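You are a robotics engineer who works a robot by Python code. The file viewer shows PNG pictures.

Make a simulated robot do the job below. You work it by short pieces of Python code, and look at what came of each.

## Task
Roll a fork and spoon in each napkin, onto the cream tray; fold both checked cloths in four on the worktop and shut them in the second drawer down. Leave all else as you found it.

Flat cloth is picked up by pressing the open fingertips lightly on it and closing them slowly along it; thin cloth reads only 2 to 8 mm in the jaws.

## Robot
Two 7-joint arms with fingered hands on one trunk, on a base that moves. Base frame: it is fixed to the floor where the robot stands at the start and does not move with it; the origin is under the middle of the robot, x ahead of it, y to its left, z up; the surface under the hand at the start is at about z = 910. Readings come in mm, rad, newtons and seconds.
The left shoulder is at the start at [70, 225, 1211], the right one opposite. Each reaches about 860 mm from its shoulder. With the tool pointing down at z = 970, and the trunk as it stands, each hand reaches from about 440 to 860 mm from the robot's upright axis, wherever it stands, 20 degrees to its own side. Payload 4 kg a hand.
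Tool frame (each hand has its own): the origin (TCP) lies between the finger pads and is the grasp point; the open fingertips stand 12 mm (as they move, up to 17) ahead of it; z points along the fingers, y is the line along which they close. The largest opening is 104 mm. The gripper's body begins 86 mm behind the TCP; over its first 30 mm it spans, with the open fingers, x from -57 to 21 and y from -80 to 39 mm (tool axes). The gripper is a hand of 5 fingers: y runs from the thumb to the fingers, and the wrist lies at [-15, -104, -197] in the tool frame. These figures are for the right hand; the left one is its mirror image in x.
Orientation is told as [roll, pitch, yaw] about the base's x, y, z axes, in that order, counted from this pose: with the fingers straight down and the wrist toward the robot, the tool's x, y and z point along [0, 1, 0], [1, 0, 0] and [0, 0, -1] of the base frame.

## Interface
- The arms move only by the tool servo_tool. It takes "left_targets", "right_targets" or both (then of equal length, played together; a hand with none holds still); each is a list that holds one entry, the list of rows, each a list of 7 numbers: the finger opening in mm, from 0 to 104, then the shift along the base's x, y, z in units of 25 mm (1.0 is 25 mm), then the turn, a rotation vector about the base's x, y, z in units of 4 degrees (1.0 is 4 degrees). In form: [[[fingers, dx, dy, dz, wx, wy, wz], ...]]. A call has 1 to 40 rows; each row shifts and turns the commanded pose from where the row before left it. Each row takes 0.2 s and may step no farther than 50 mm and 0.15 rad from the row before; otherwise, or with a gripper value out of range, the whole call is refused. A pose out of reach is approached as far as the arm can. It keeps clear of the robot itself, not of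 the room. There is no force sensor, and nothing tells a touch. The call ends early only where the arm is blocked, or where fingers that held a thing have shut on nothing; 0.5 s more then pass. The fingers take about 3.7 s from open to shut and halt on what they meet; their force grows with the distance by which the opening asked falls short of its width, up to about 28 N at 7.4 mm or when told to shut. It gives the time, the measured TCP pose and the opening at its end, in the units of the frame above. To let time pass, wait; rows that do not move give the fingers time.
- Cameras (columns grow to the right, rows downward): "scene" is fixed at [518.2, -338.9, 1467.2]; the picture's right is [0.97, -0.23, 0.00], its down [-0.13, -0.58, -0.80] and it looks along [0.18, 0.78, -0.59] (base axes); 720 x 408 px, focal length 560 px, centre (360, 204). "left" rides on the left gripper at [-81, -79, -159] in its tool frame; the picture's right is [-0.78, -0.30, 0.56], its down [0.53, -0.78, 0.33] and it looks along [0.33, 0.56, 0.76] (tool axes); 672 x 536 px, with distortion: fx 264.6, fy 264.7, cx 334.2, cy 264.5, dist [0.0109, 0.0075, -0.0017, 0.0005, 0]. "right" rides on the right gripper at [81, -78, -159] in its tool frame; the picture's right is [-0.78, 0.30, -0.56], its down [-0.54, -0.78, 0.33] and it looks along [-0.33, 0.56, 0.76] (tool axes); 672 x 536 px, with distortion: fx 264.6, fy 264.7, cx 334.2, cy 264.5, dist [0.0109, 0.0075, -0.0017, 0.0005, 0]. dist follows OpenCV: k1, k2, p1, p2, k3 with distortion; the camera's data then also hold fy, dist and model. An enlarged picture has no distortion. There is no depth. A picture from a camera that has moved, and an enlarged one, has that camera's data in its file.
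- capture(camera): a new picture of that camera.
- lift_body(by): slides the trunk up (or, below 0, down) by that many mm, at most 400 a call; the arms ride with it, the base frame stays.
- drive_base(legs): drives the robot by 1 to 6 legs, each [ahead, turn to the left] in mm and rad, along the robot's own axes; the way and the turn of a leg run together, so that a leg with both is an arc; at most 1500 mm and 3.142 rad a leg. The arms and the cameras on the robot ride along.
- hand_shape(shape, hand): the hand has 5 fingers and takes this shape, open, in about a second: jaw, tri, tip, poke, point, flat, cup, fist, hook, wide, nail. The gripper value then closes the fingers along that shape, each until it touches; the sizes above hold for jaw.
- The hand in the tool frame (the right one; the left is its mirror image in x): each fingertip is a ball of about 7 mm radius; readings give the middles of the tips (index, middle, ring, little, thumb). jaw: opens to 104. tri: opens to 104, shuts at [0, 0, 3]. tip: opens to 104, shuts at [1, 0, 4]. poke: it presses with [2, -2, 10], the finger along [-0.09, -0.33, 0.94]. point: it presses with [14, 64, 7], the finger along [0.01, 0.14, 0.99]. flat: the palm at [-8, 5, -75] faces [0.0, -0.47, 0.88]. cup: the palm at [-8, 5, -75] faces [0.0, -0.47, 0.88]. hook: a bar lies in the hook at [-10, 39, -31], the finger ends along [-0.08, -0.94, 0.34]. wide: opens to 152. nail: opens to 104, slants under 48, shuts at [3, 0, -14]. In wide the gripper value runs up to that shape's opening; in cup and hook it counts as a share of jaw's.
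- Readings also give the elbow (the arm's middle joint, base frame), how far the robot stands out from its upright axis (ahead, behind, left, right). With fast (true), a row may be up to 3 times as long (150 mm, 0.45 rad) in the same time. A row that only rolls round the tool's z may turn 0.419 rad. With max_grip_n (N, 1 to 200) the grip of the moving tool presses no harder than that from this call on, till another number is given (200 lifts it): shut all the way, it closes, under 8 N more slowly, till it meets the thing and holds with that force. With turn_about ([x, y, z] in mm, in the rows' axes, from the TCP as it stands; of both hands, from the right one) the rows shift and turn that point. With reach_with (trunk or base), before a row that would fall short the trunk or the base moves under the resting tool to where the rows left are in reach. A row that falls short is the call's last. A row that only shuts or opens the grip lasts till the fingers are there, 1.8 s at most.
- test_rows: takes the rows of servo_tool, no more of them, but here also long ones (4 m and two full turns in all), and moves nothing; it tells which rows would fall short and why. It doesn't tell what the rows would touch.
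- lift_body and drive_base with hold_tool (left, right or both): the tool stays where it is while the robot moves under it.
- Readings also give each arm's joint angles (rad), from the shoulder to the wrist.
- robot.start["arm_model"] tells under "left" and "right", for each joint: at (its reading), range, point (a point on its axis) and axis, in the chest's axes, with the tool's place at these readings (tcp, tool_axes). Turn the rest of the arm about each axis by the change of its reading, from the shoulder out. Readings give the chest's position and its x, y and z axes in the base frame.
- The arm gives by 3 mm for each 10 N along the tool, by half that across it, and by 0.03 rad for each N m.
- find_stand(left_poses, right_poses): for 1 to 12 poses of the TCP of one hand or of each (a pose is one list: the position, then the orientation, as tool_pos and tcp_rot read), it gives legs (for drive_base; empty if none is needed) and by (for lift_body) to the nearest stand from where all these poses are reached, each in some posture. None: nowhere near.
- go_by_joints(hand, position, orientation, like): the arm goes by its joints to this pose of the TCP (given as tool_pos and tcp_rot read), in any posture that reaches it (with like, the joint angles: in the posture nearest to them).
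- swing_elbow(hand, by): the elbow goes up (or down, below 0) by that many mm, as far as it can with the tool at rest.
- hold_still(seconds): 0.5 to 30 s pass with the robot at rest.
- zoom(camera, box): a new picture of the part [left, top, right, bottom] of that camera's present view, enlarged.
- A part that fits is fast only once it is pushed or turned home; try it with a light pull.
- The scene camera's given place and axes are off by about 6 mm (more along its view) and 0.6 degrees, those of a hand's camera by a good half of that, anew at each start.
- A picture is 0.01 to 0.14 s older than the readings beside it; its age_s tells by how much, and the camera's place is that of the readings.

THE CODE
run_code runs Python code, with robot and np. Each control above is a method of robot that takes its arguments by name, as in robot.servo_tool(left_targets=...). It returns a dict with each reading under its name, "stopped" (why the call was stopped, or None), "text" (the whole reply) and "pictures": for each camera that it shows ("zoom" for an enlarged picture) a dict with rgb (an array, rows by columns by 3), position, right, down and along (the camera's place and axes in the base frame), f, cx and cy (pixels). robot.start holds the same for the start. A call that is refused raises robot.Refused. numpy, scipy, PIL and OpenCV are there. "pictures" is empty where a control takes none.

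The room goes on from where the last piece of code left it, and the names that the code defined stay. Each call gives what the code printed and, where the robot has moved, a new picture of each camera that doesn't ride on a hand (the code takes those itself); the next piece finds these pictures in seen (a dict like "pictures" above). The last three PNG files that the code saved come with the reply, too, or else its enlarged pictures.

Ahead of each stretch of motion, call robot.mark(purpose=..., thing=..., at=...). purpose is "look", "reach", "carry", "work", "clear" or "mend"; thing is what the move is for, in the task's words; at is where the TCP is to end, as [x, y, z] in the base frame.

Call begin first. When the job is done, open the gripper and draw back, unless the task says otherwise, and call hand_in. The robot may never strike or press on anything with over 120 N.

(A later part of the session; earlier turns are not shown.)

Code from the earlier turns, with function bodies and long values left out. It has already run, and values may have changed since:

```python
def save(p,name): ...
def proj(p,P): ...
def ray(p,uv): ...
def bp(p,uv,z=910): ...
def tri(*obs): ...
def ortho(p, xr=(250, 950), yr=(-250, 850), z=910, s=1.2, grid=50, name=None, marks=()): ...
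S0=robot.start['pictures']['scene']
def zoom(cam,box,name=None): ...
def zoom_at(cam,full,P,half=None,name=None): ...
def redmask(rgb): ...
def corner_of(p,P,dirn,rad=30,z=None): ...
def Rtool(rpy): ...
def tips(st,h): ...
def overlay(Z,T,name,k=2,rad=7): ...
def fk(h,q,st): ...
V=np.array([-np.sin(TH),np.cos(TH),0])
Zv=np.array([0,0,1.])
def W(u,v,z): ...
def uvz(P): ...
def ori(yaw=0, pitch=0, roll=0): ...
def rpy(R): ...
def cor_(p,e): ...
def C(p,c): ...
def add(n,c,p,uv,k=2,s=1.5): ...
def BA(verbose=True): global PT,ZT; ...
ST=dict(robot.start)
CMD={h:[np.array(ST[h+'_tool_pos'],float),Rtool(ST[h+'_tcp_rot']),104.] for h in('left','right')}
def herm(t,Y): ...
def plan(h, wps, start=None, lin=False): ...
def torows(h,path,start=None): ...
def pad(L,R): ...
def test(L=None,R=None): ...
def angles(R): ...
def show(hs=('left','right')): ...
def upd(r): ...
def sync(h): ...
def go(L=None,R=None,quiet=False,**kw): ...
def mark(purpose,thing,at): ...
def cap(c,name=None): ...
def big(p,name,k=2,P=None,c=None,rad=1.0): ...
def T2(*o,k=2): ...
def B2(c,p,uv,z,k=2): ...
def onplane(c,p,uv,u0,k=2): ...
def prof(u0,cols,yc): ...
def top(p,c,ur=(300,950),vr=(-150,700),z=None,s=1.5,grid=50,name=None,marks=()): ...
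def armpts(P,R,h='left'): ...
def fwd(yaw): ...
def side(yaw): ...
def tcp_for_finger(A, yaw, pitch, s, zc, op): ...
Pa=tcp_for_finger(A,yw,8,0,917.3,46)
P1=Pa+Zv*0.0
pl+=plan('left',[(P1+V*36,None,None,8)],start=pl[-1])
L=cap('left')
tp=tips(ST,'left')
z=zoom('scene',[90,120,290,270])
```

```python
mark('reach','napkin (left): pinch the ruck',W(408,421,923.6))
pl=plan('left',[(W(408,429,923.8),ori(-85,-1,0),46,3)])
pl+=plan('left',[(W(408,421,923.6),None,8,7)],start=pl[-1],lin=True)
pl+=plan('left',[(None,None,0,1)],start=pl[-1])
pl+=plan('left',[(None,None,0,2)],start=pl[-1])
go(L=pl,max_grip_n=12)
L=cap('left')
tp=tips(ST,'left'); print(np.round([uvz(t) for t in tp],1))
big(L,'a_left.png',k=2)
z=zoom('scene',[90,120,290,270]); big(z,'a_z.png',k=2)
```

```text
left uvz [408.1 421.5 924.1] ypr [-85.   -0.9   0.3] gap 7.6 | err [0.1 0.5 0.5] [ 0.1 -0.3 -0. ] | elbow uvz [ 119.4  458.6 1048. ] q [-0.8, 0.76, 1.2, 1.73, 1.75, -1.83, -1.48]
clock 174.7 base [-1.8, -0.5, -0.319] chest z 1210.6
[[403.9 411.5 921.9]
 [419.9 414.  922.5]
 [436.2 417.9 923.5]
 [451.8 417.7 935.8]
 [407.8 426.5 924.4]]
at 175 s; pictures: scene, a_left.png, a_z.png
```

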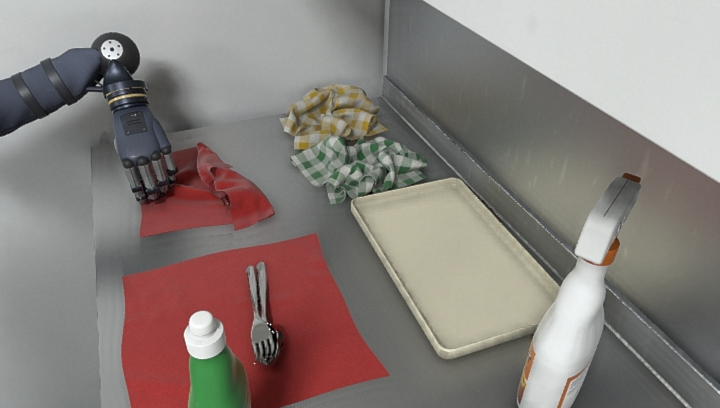

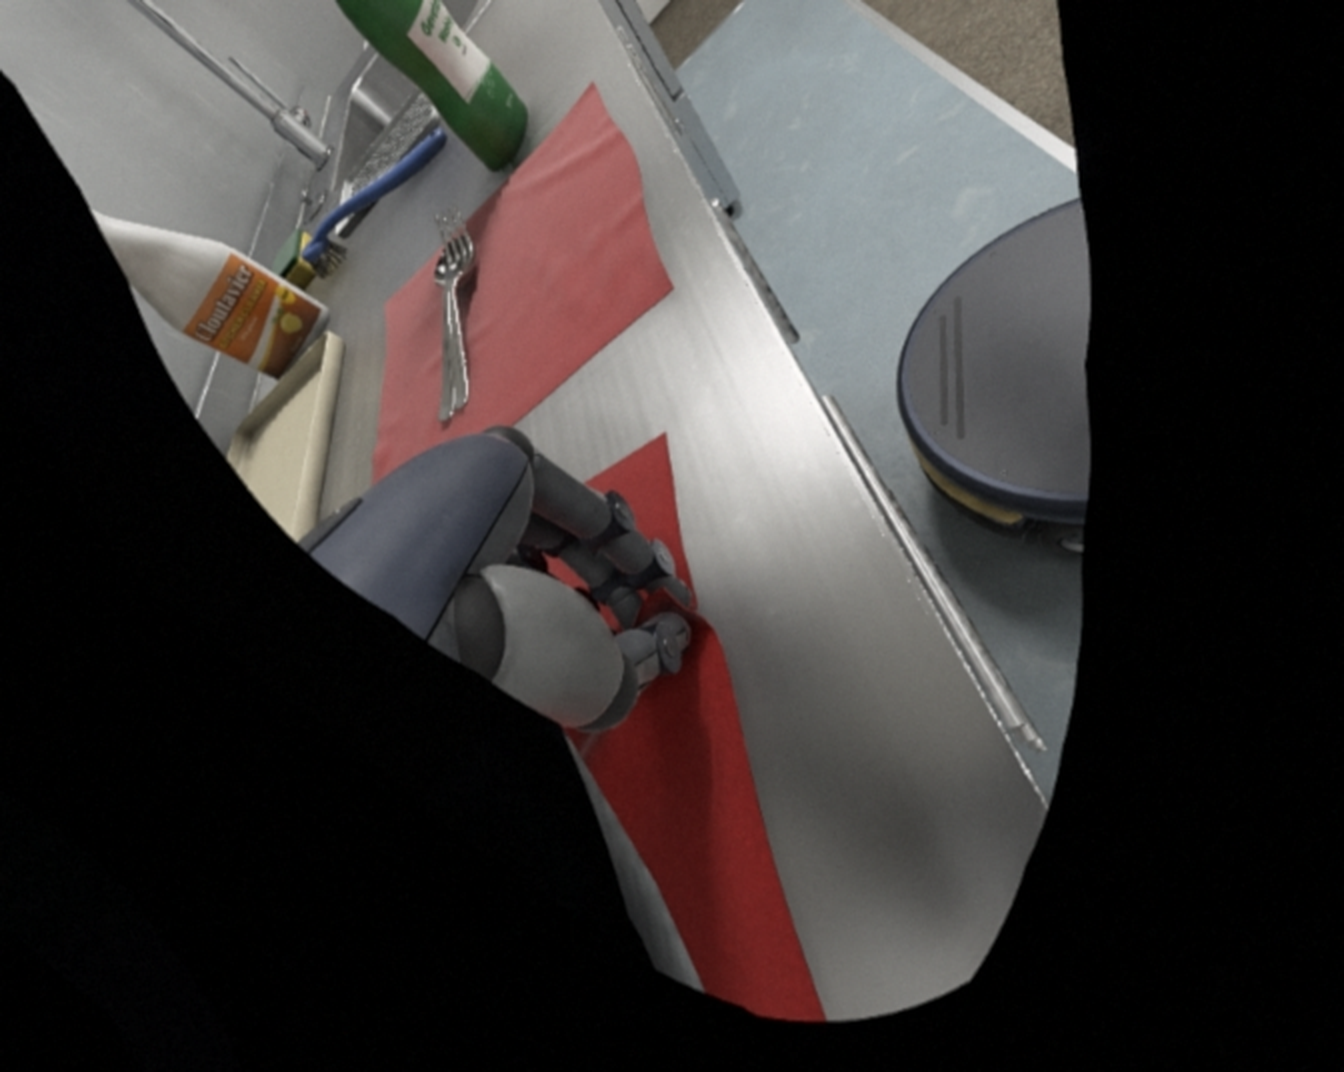

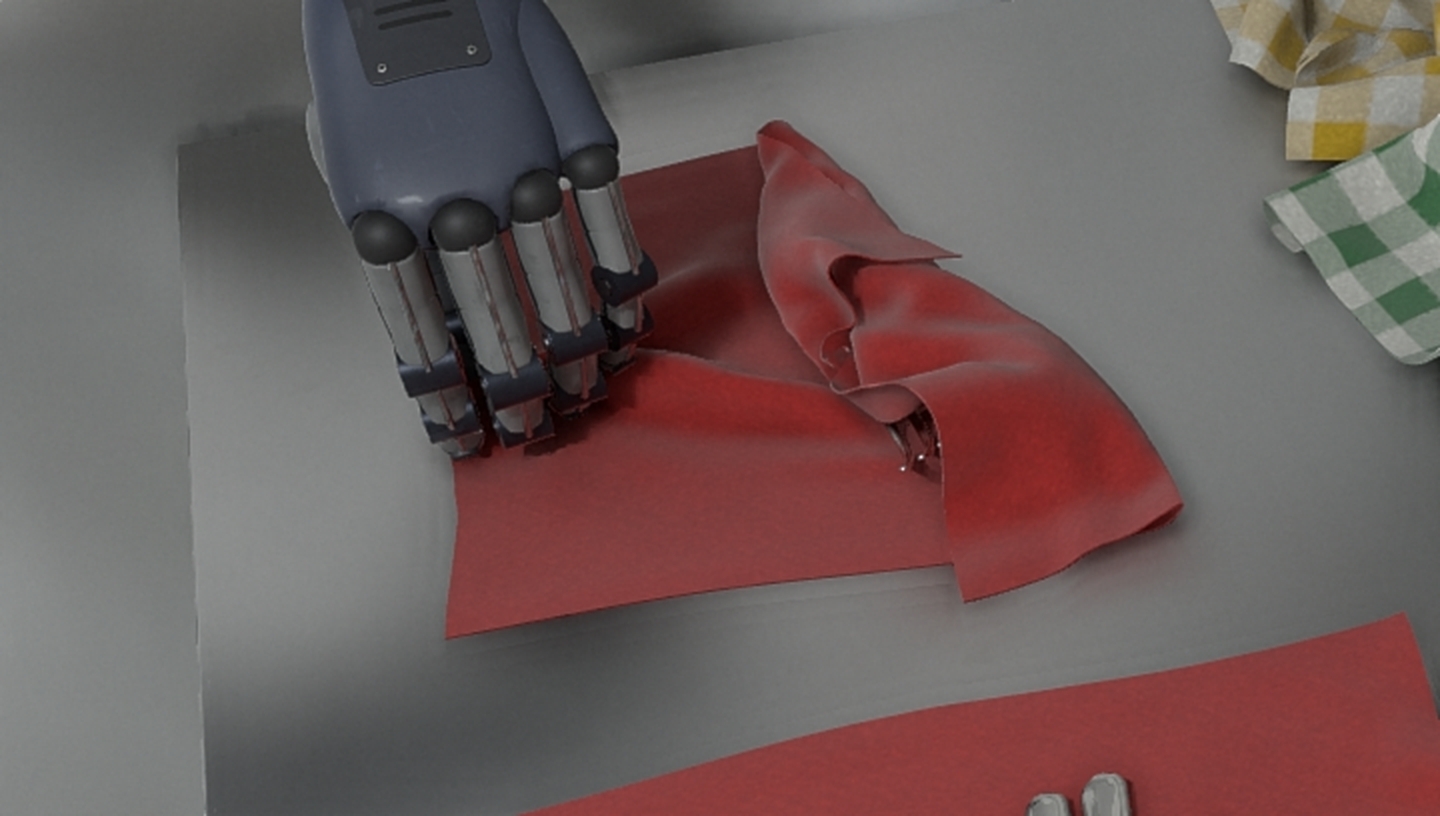

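```python
def arc_pts(uc,zc,r0,r1,th0,th1,n,v0,v1):
    out=[]
    for i in range(1,n+1):
        t=i/n; th=np.radians(th0+(th1-th0)*t); r=r0+(r1-r0)*t
        out.append(W(uc-r*np.cos(th),v0+(v1-v0)*t,zc+r*np.sin(th)))
    return out
pts=arc_pts(520,923.6,112,98,0,115,12,421,428)
R0=CMD['left'][1]
from scipy.spatial.transform import Rotation as Rot
pl=[]
for i,p in enumerate(pts):
    t=(i+1)/len(pts)
    Rr=Rot.from_rotvec(V*np.radians(-14*np.sin(np.pi*min(1,t*1.3))*0+8*t*t)).as_matrix()@R0
    pl.append((p,Rr,0))
print(test(L=pl))
print(armpts(pl[-1][0],pl[-1][1],'left'))
```

```text
every row is in reach
{'stopped': None, 'text': 'every row is in reach\nleft fingertips at the last pose, as now bent (base frame): [[500.0, 485.0, 1011.0], [515.0, 490.0, 1010.0], [531.0, 495.0, 1008.0], [548.0, 497.0, 1019.0], [502.0, 500.0, 1013.0]]', 'every row is in reach': '', 'left fingertips at the last pose, as now bent (base frame)': [[500.0, 485.0, 1011.0], [515.0, 490.0, 1010.0], [531.0, 495.0, 1008.0], [548.0, 497.0, 1019.0], [502.0, 500.0, 1013.0]], 'pictures': {}}
{'wrist': array([ 594.1,  536.3, 1204.9]), 'cam': array([ 496.5,  501.4, 1180.7])}
at 175 s; pictures: scene
```

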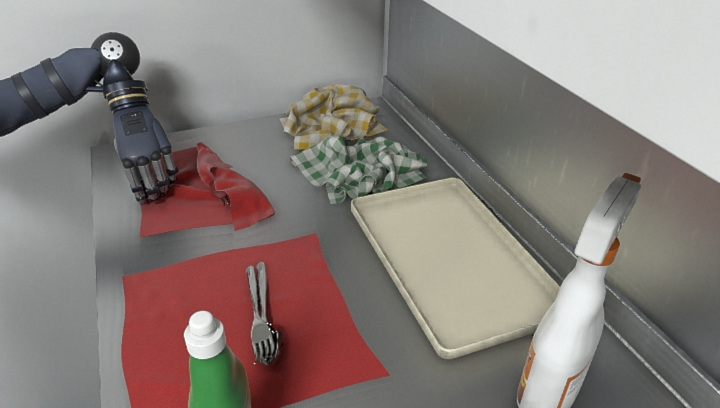

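```python
mark('work','napkin (left): wrap the long end over fork and spoon',pl[-1][0])
go(L=pl)
L=cap('left')
big(L,'a_left.png',k=2)
z=zoom('scene',[120,70,340,260]); big(z,'a_z.png',k=2)
```

```text
left uvz [ 561.6  428.7 1013.3] ypr [-85.1  -0.3  -7.9] gap 3.0 | err [0.1 0.7 0.9] [ 0.  -0.1 -0.2] | elbow uvz [ 290.9  475.3 1183. ] q [-0.75, 1.44, 0.9, 1.1, 2.08, -1.78, -1.48]
clock 177.7 base [-1.8, -0.5, -0.319] chest z 1211.0
at 178 s; pictures: scene, a_left.png, a_z.png
```

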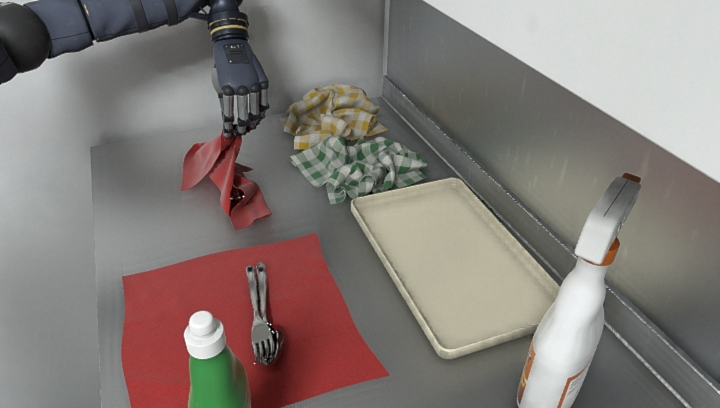

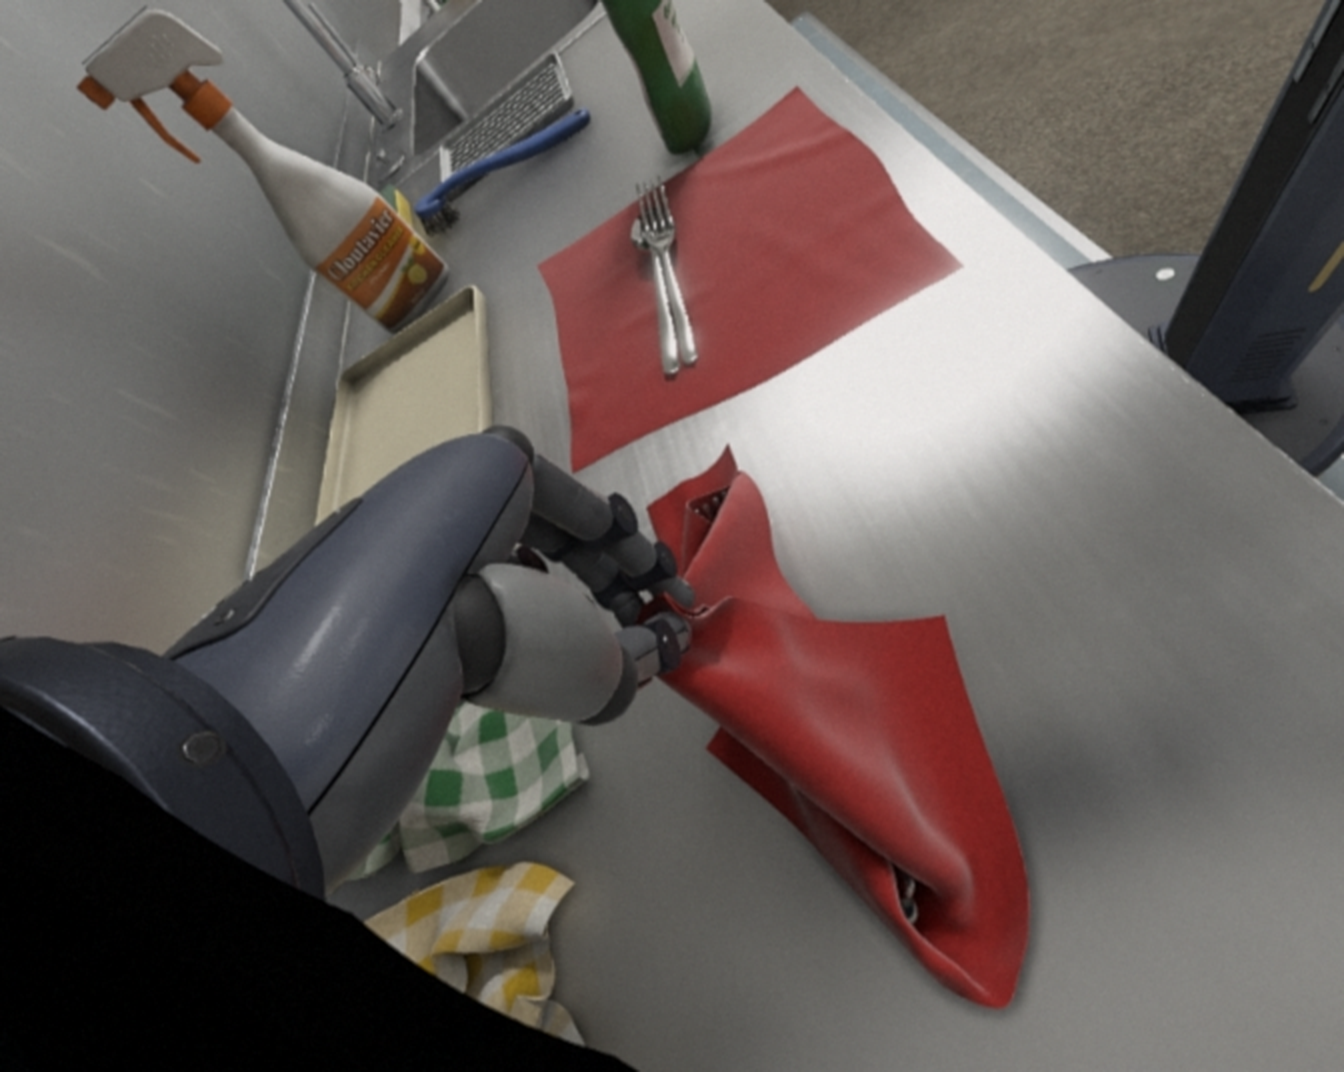

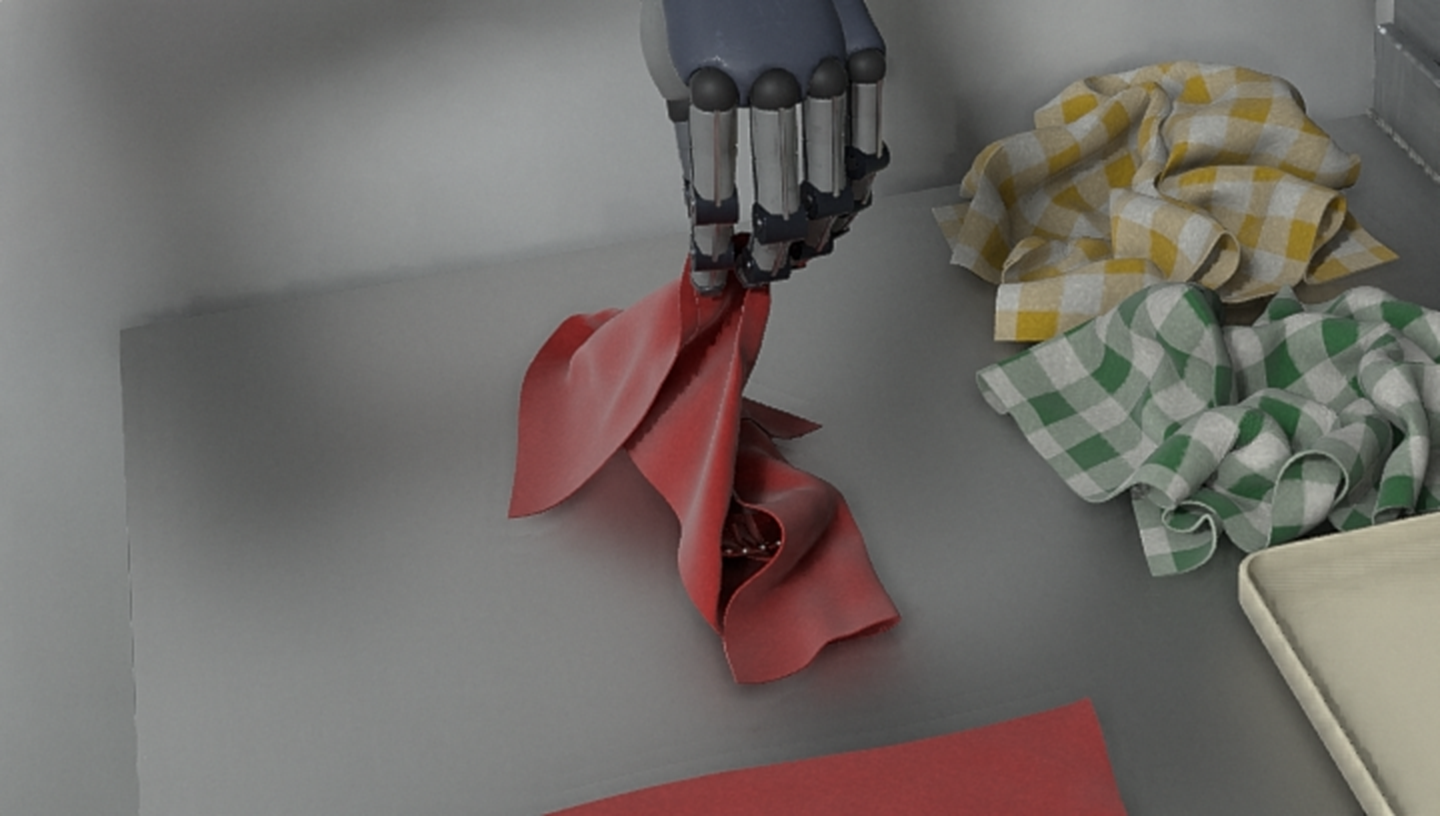

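```python
R0=CMD['left'][1]
pts=[W(585,429,1005),W(606,430,990),W(622,430,972),W(633,430,954),W(639,430,941),W(641,430,934)]
pl=[(p,R0,0) for p in pts]
print(test(L=pl)['text'][:100])
mark('work','napkin (left): lay the long end down on the far side',pts[-1])
go(L=pl)
L=cap('left')
big(L,'a_left.png',k=2)
z=zoom('scene',[130,90,350,260]); big(z,'a_z.png',k=2)
top(L,'left',(400,740),(240,640),z=915,s=2.5,grid=20,name='a_top.png')
```

```text
every row is in reach
every row is in reach
left fingertips at the last pose, as now bent (base frame): [[576.0, 498.0, 93
left uvz [640.5 429.8 934.6] ypr [-85.3  -0.3  -8. ] gap 3.0 | err [-0.5 -0.2  0.6] [-0.   0.1 -0.4] | elbow uvz [ 403.5  385.5 1142. ] q [0.96, 1.13, -0.33, 0.38, 1.44, -1.9, -1.81]
clock 180.6 base [-1.8, -0.5, -0.319] chest z 1210.7
at 181 s; pictures: scene, a_left.png, a_z.png, a_top.png
```

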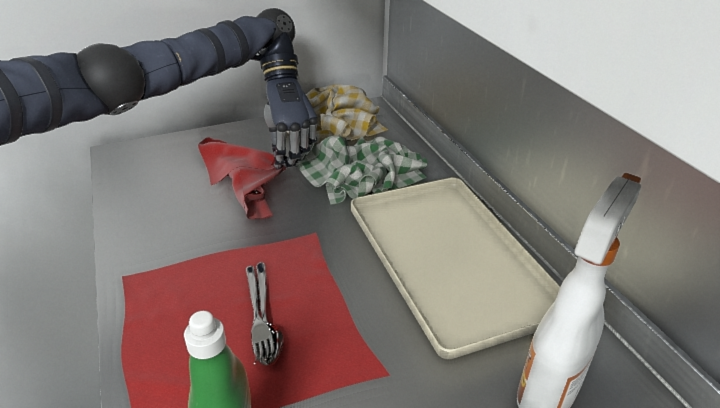

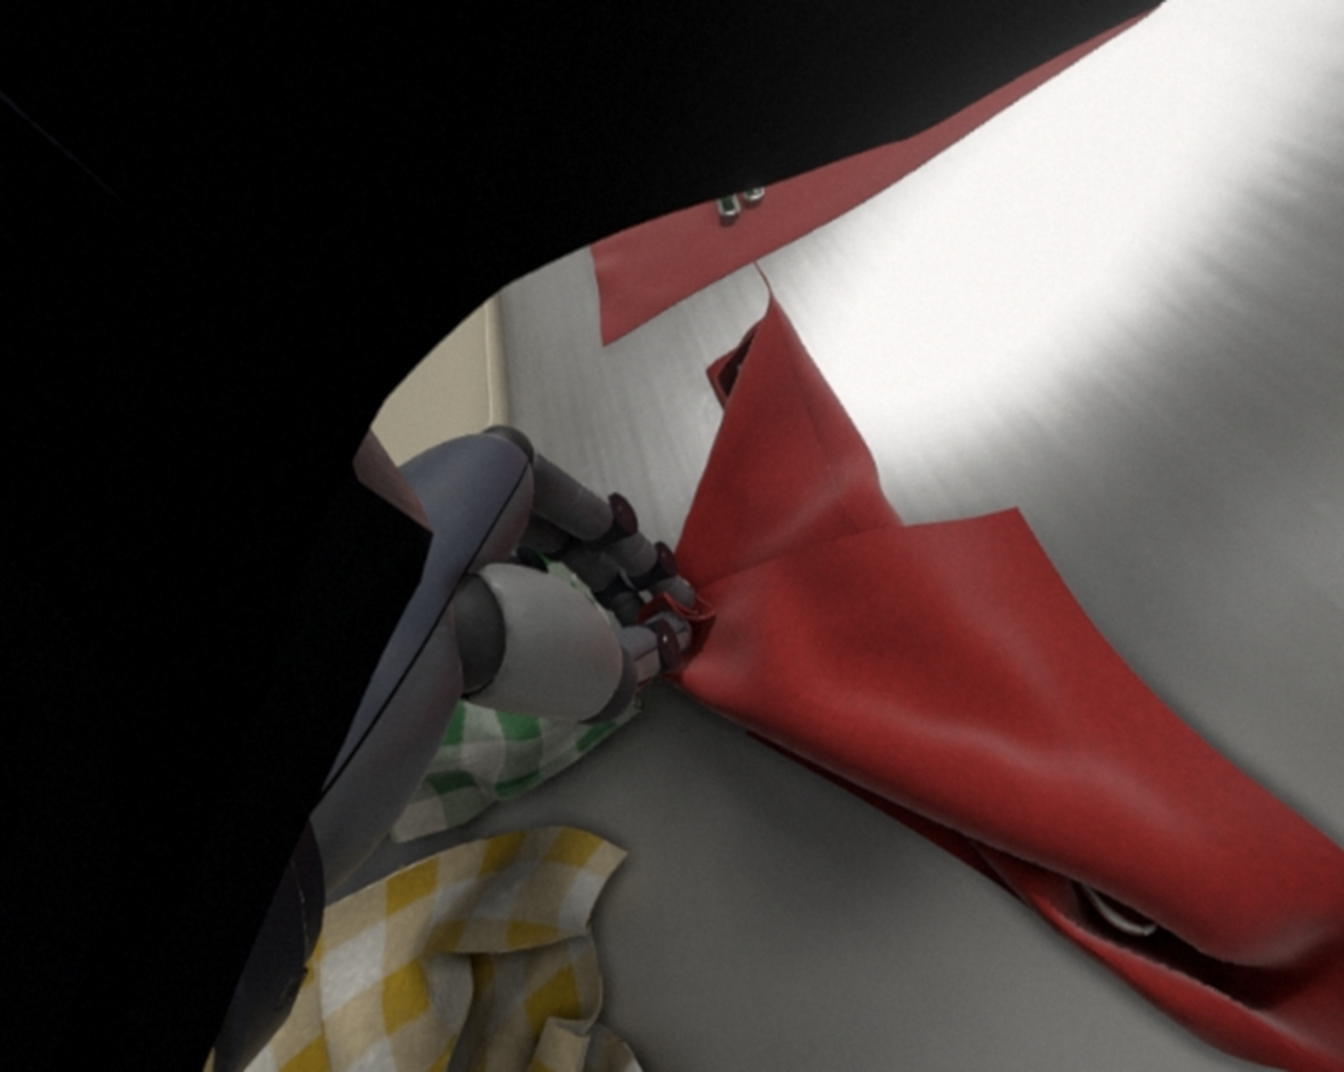

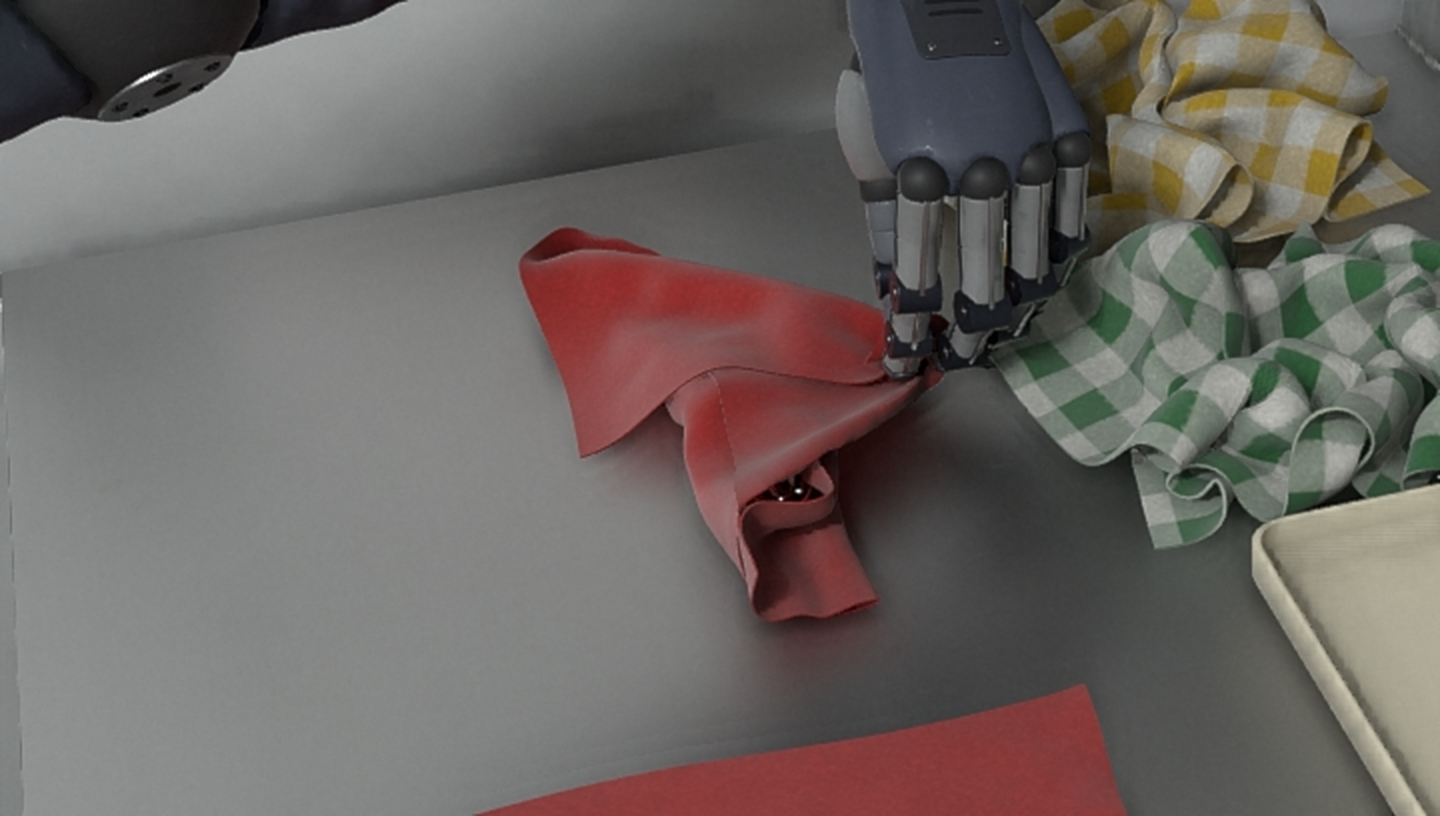

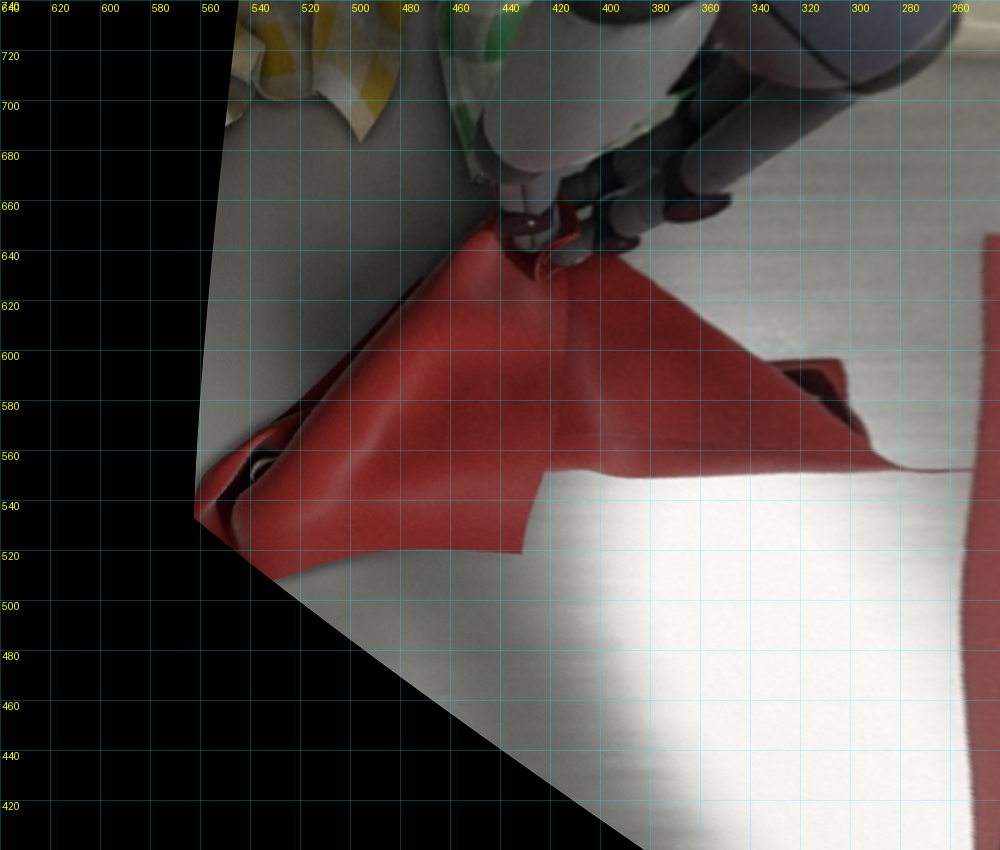

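```python
mark('clear','napkin (left)',W(535,435,975))
R0=CMD['left'][1]
pl=plan('left',[(W(641,430,935),None,22,3)],lin=True)
pl+=plan('left',[(W(632,430,962),None,30,3),(W(590,432,980),ori(-78,2,-2),42,4),(W(535,435,975),ori(-70,4,0),54,5)],start=pl[-1])
print(test(L=pl)['text'][:60])
go(L=pl)
L=cap('left')
big(L,'a_left.png',k=2)
z=zoom('scene',[130,90,350,260]); big(z,'a_z.png',k=2)
top(L,'left',(400,740),(240,640),z=915,s=2.5,grid=20,name='a_top.png')
```

```text
every row is in reach
every row is in reach
left fingertips at the last pose, as n
left uvz [534.9 435.9 975.9] ypr [-70.2   4.2   0.1] gap 52.9 | err [-0.1  0.9  0.9] [ 0.2 -0.  -0.2] | elbow uvz [ 230.4  467.8 1077. ] q [-0.5, 1.06, 1.03, 1.46, 1.61, -1.77, -1.2]
clock 185.8 base [-1.8, -0.6, -0.319] chest z 1210.7
at 186 s; pictures: scene, a_left.png, a_z.png, a_top.png
```

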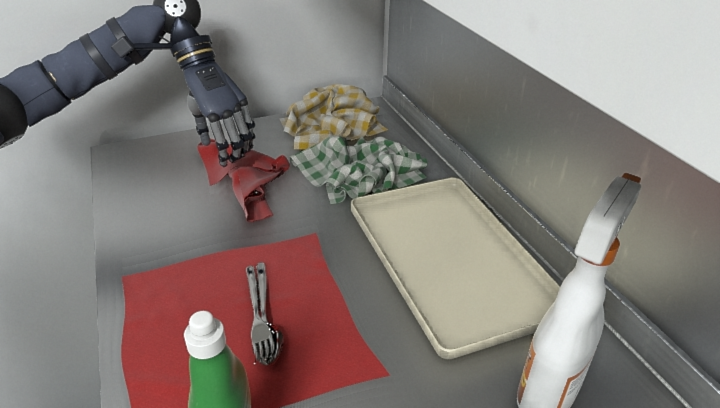

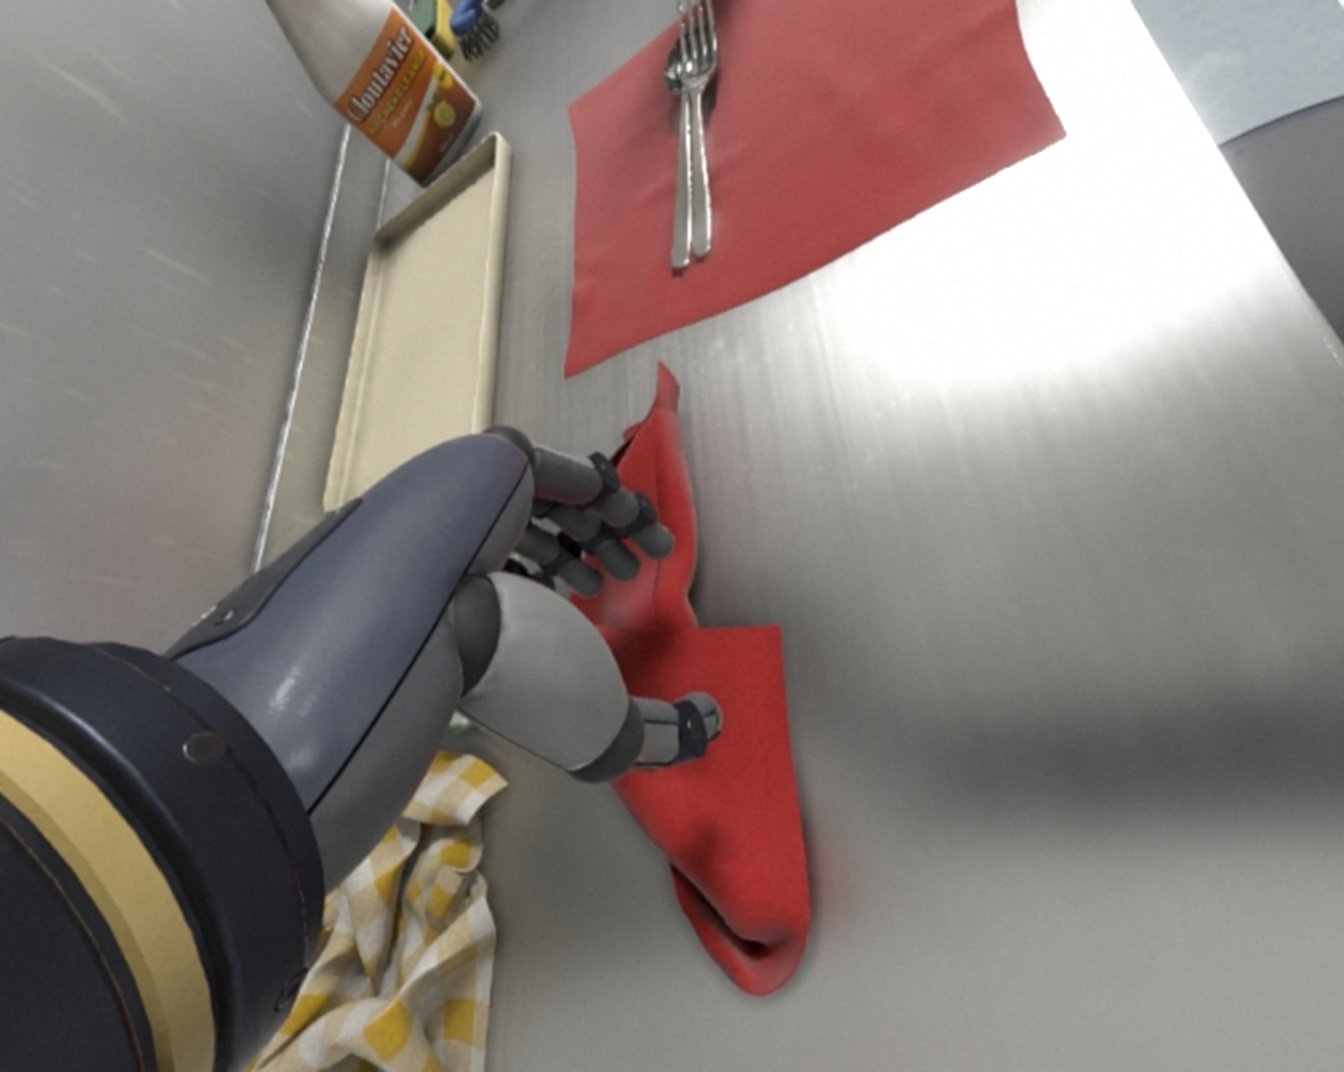

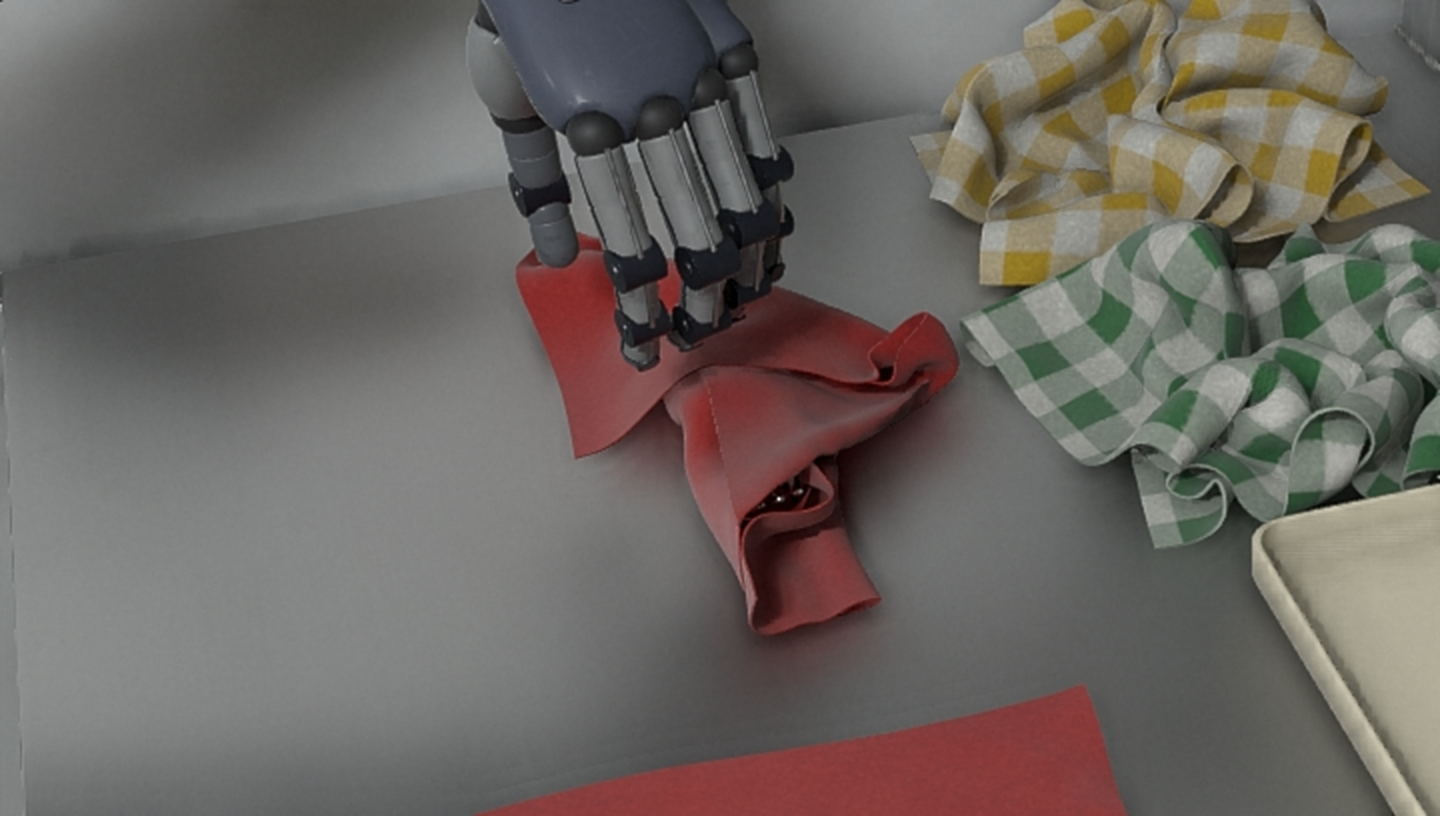

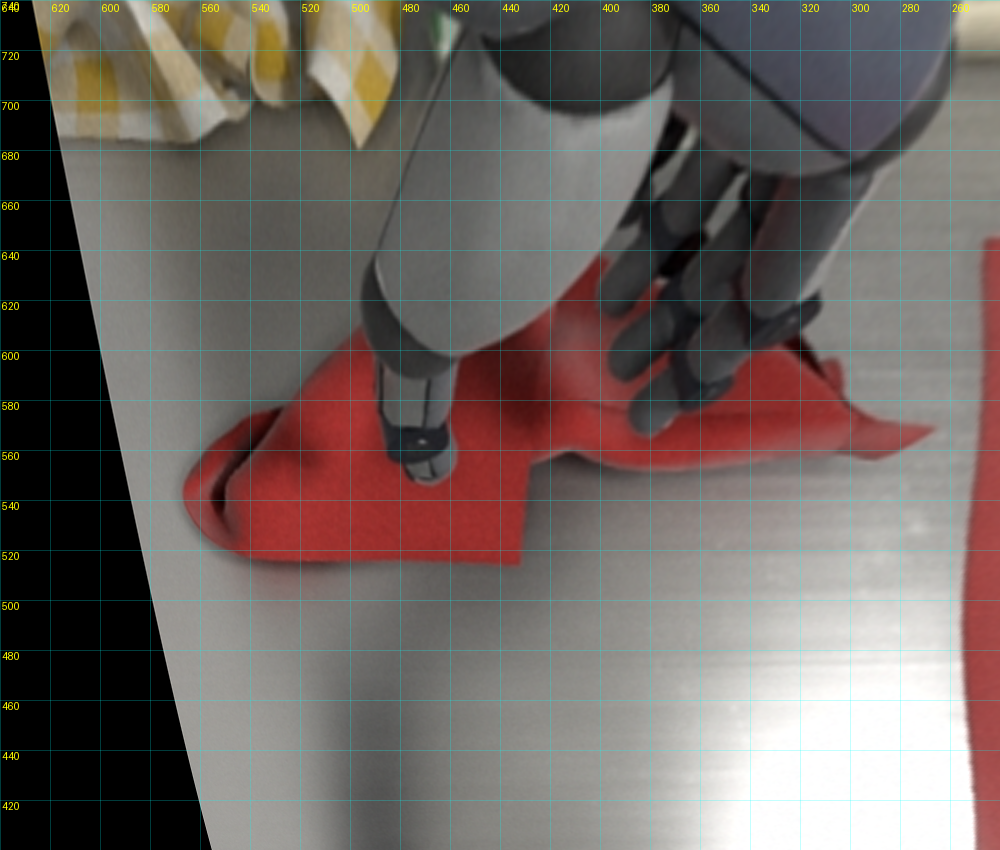

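```python
print('corner',T2(('left',L,(780,627)),('scene',z,(576,458))))
print('right tip',T2(('left',L,(661,362)),('scene',z,(745,525))))
for uvp in [(600,449),(630,430),(650,413),(665,400),(685,378),(710,367),(760,370)]:
    # intersect the scene ray with the plane of the edge as seen from the hand camera
    best=None
    for zz in np.arange(908,950,0.5):
        P=B2('scene',z,uvp,zz)
        Pb=W(*P) if len(P)==3 else None
        q=np.array(proj(C(L,'left'),Pb))*2 if False else None
        best=(best or [])+[(zz,P)]
    print(uvp,[np.round(b[1],0) for b in best if b[0] in (912,920,928,936)])
import inspect
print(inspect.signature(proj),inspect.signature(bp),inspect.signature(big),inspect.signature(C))
```

```text
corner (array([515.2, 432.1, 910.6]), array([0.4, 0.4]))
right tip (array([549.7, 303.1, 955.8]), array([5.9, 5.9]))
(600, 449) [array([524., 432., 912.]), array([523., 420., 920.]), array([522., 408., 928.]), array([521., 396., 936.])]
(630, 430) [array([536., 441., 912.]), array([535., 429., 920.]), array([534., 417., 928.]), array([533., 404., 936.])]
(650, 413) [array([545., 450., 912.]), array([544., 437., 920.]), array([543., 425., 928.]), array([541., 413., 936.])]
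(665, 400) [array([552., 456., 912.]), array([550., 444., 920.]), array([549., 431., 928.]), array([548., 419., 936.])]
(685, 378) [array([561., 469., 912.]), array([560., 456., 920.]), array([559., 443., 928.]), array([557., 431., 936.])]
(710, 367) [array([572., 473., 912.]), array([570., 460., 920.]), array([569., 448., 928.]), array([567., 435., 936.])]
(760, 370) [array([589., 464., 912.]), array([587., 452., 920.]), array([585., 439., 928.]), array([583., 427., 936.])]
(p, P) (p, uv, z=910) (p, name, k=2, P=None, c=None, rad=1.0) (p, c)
at 186 s; pictures: none, as the robot has not moved
```

```python
def off_thumb(op): return np.array([0,-(op/2+8),3.0])
def off_index(op,h='left'): return np.array([-6 if h=='left' else 6,op/2+7,4.1])
def tcp_thumb(P,R,op): return P-R@off_thumb(op)
def tcp_index(P,R,op,h='left'): return P-R@off_index(op,h)
Rg=ori(88,-14,0); op=38
Pa=tcp_thumb(W(539,410,919.2),Rg,op); Pb=tcp_thumb(W(540,447,919.2),Rg,op)
print(uvz(Pa),uvz(Pb),uvz(Pa+Rg@off_index(op)),armpts(Pa,Rg,'left'))
pl=plan('left',[(W(530,432,975),ori(10,-4,0),46,11),(Pa+Zv*28,Rg,op,11)])
pl2=plan('left',[(Pa,None,None,4),(Pb,None,None,5)],start=pl[-1])
pl3=plan('left',[(W(590,500,1000),ori(55,-5,0),0,6),(W(632,548,935),ori(30,0,0),0,6)],start=pl2[-1])
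r=test(L=pl+pl2[3::2]+pl3)
print(len(pl))
```

```text
[539.9 435.5 928.6] [540.9 472.5 928.6] [546.8 461.5 931. ] {'wrist': array([ 519.7,  287.5, 1094.6]), 'cam': array([ 616.9,  318.6, 1064. ])}
every row is in reach
22
at 186 s; pictures: scene
```

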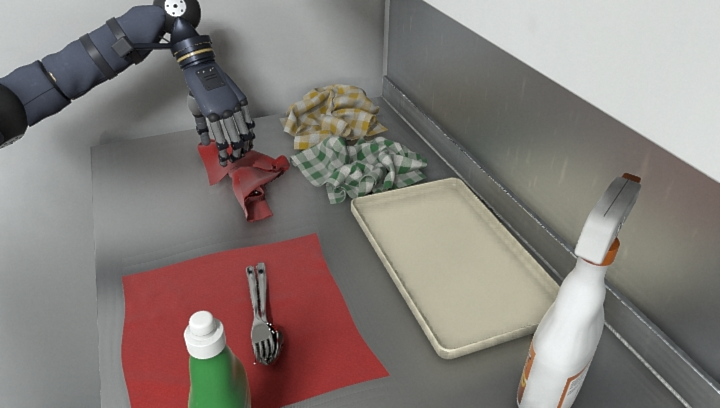

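```python
Rg=ori(88,-24,0); op=38
Pa=tcp_thumb(W(539,410,919.4),Rg,op); Pb=tcp_thumb(W(540,447,919.4),Rg,op)
print(uvz(Pa),uvz(Pb),uvz(Pa+Rg@off_index(op)),armpts(Pa,Rg,'left'))
pl=plan('left',[(W(532,432,974),ori(10,-8,0),46,11),(Pa+Zv*22,Rg,op,11)])
pl+=plan('left',[(Pa+Zv*1.0,None,None,3)],start=pl[-1])
test(L=pl)
mark('reach','napkin (left): folded-back left corner',Pb)
go(L=pl)
print(np.round([uvz(t) for t in tips(ST,'left')],1))
L=cap('left')
big(L,'a_left.png',k=2)
z=zoom('scene',[130,90,350,260]); big(z,'a_z.png',k=2)
```

```text
[539.8 433.4 933.1] [540.8 470.4 933.1] [546.7 458.6 940. ] {'wrist': array([ 518.7,  258.9, 1070.8]), 'cam': array([ 616. ,  294.8, 1046.7])}
every row is in reach
Traceback (most recent call last):
  File "code78", line 8, in <module>
    go(L=pl)
    ~~^^^^^^
  File "code9", line 49, in go
    assert kw.get('fast') or (m<=49.9 and w<=8.55),(h,m,w)
           ^^^^^^^^^^^^^^^^^^^^^^^^^^^^^^^^^^^^^^^
AssertionError: ('left', np.float64(10.111111111111086), np.float64(9.759337961695767))
at 186 s; pictures: scene
```

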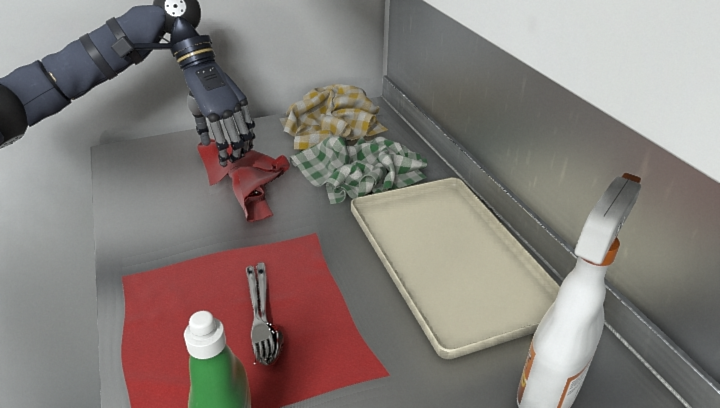

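```python
pl=plan('left',[(W(532,432,974),ori(10,-8,0),46,11),(Pa+Zv*22,Rg,op,11)],lin=True)
pl+=plan('left',[(Pa+Zv*1.0,None,None,3)],start=pl[-1])
go(L=pl)
print(np.round([uvz(t) for t in tips(ST,'left')],1))
L=cap('left')
big(L,'a_left.png',k=2)
z=zoom('scene',[130,90,350,260]); big(z,'a_z.png',k=2)
```

```text
STOPPED stopped in row 25 (left hand): the arm was blocked; the commanded pose is now the measured one
clock: 191.2
left_tool_pos: [480.5, 498.7, 947.3]
left_tcp_rot: [0.0, -0.422, 1.665]
left_finger_gap: 38.0
left_shape: jaw
left_fingertips: [[-5.8, 26.3, 4.1], [10.2, 26.5, 3.8], [27.8, 26.6, 0.1], [42.7, 29.5, -12.2], [-0.2, -27.3, 3.3]]
left_joint angles: [0.065, 0.454, 0.478, 1.951, -0.757, -1.955, 1.065]
left_elbow: [219.0, 326.0, 920.0]
right_tool_pos: [356.6, -340.6, 1108.7]
right_tcp_rot: [0.0, 0.0, 0.417]
right_finger_gap: 103.7
right_shape: jaw
right_fingertips: [[6.6, 58.2, 2.2], [-11.1, 58.4, 3.9], [-27.9, 59.1, -0.5], [-42.5, 57.5, -19.0], [-0.3, -58.9, 1.8]]
right_joint angles: [1.431, 1.208, -1.066, 2.192, -1.557, 1.279, -2.876]
right_elbow: [30.0, -564.0, 1202.0]
left joints allow a turn about the tool's z of: [5.236, -2.618]
trunk travel left (down, up): [-706.0, 234.0]
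robot x, y, heading: [-1.8, -0.6, -0.319]
stands out: [530.0, 270.0, 660.0, 600.0]
chest position: [-1.0, -1.9, 1211.3]
chest axes: [[0.9507, -0.31, 0.0004], [0.31, 0.9507, 0.0019], [-0.0009, -0.0017, 1.0]]
stopped in row 25 (left hand): the arm was blocked; the commanded pose is now the measured one
left uvz [539.2 434.5 947.3] ypr [ 88.2 -24.2   0. ] gap 38.0 | err [-0.6  1.1 13.2] [0.2 0.  0.2] | elbow uvz [258.1 296.  920. ] q [0.06, 0.45, 0.48, 1.95, -0.76, -1.96, 1.06]
right uvz [ 311.1 -382.6 1108.7] ypr [16.7  0.   0. ] gap 103.7 | err [-1.  -1.1 -0.8] [ 0.2 -0.1 -0. ] | elbow uvz [ -40.9 -563.3 1202. ] q [1.43, 1.21, -1.07, 2.19, -1.56, 1.28, -2.88]
clock 191.2 base [-1.8, -0.6, -0.319] chest z 1211.3
Traceback (most recent call last):
  File "code79", line 3, in <module>
    go(L=pl)
    ~~^^^^^^
  File "code9", line 58, in go
    print('STOPPED',r['stopped']);print(r['text']);show();raise RuntimeError('stopped')
                                                          ^^^^^^^^^^^^^^^^^^^^^^^^^^^^^
RuntimeError: stopped
at 191 s; pictures: scene
```

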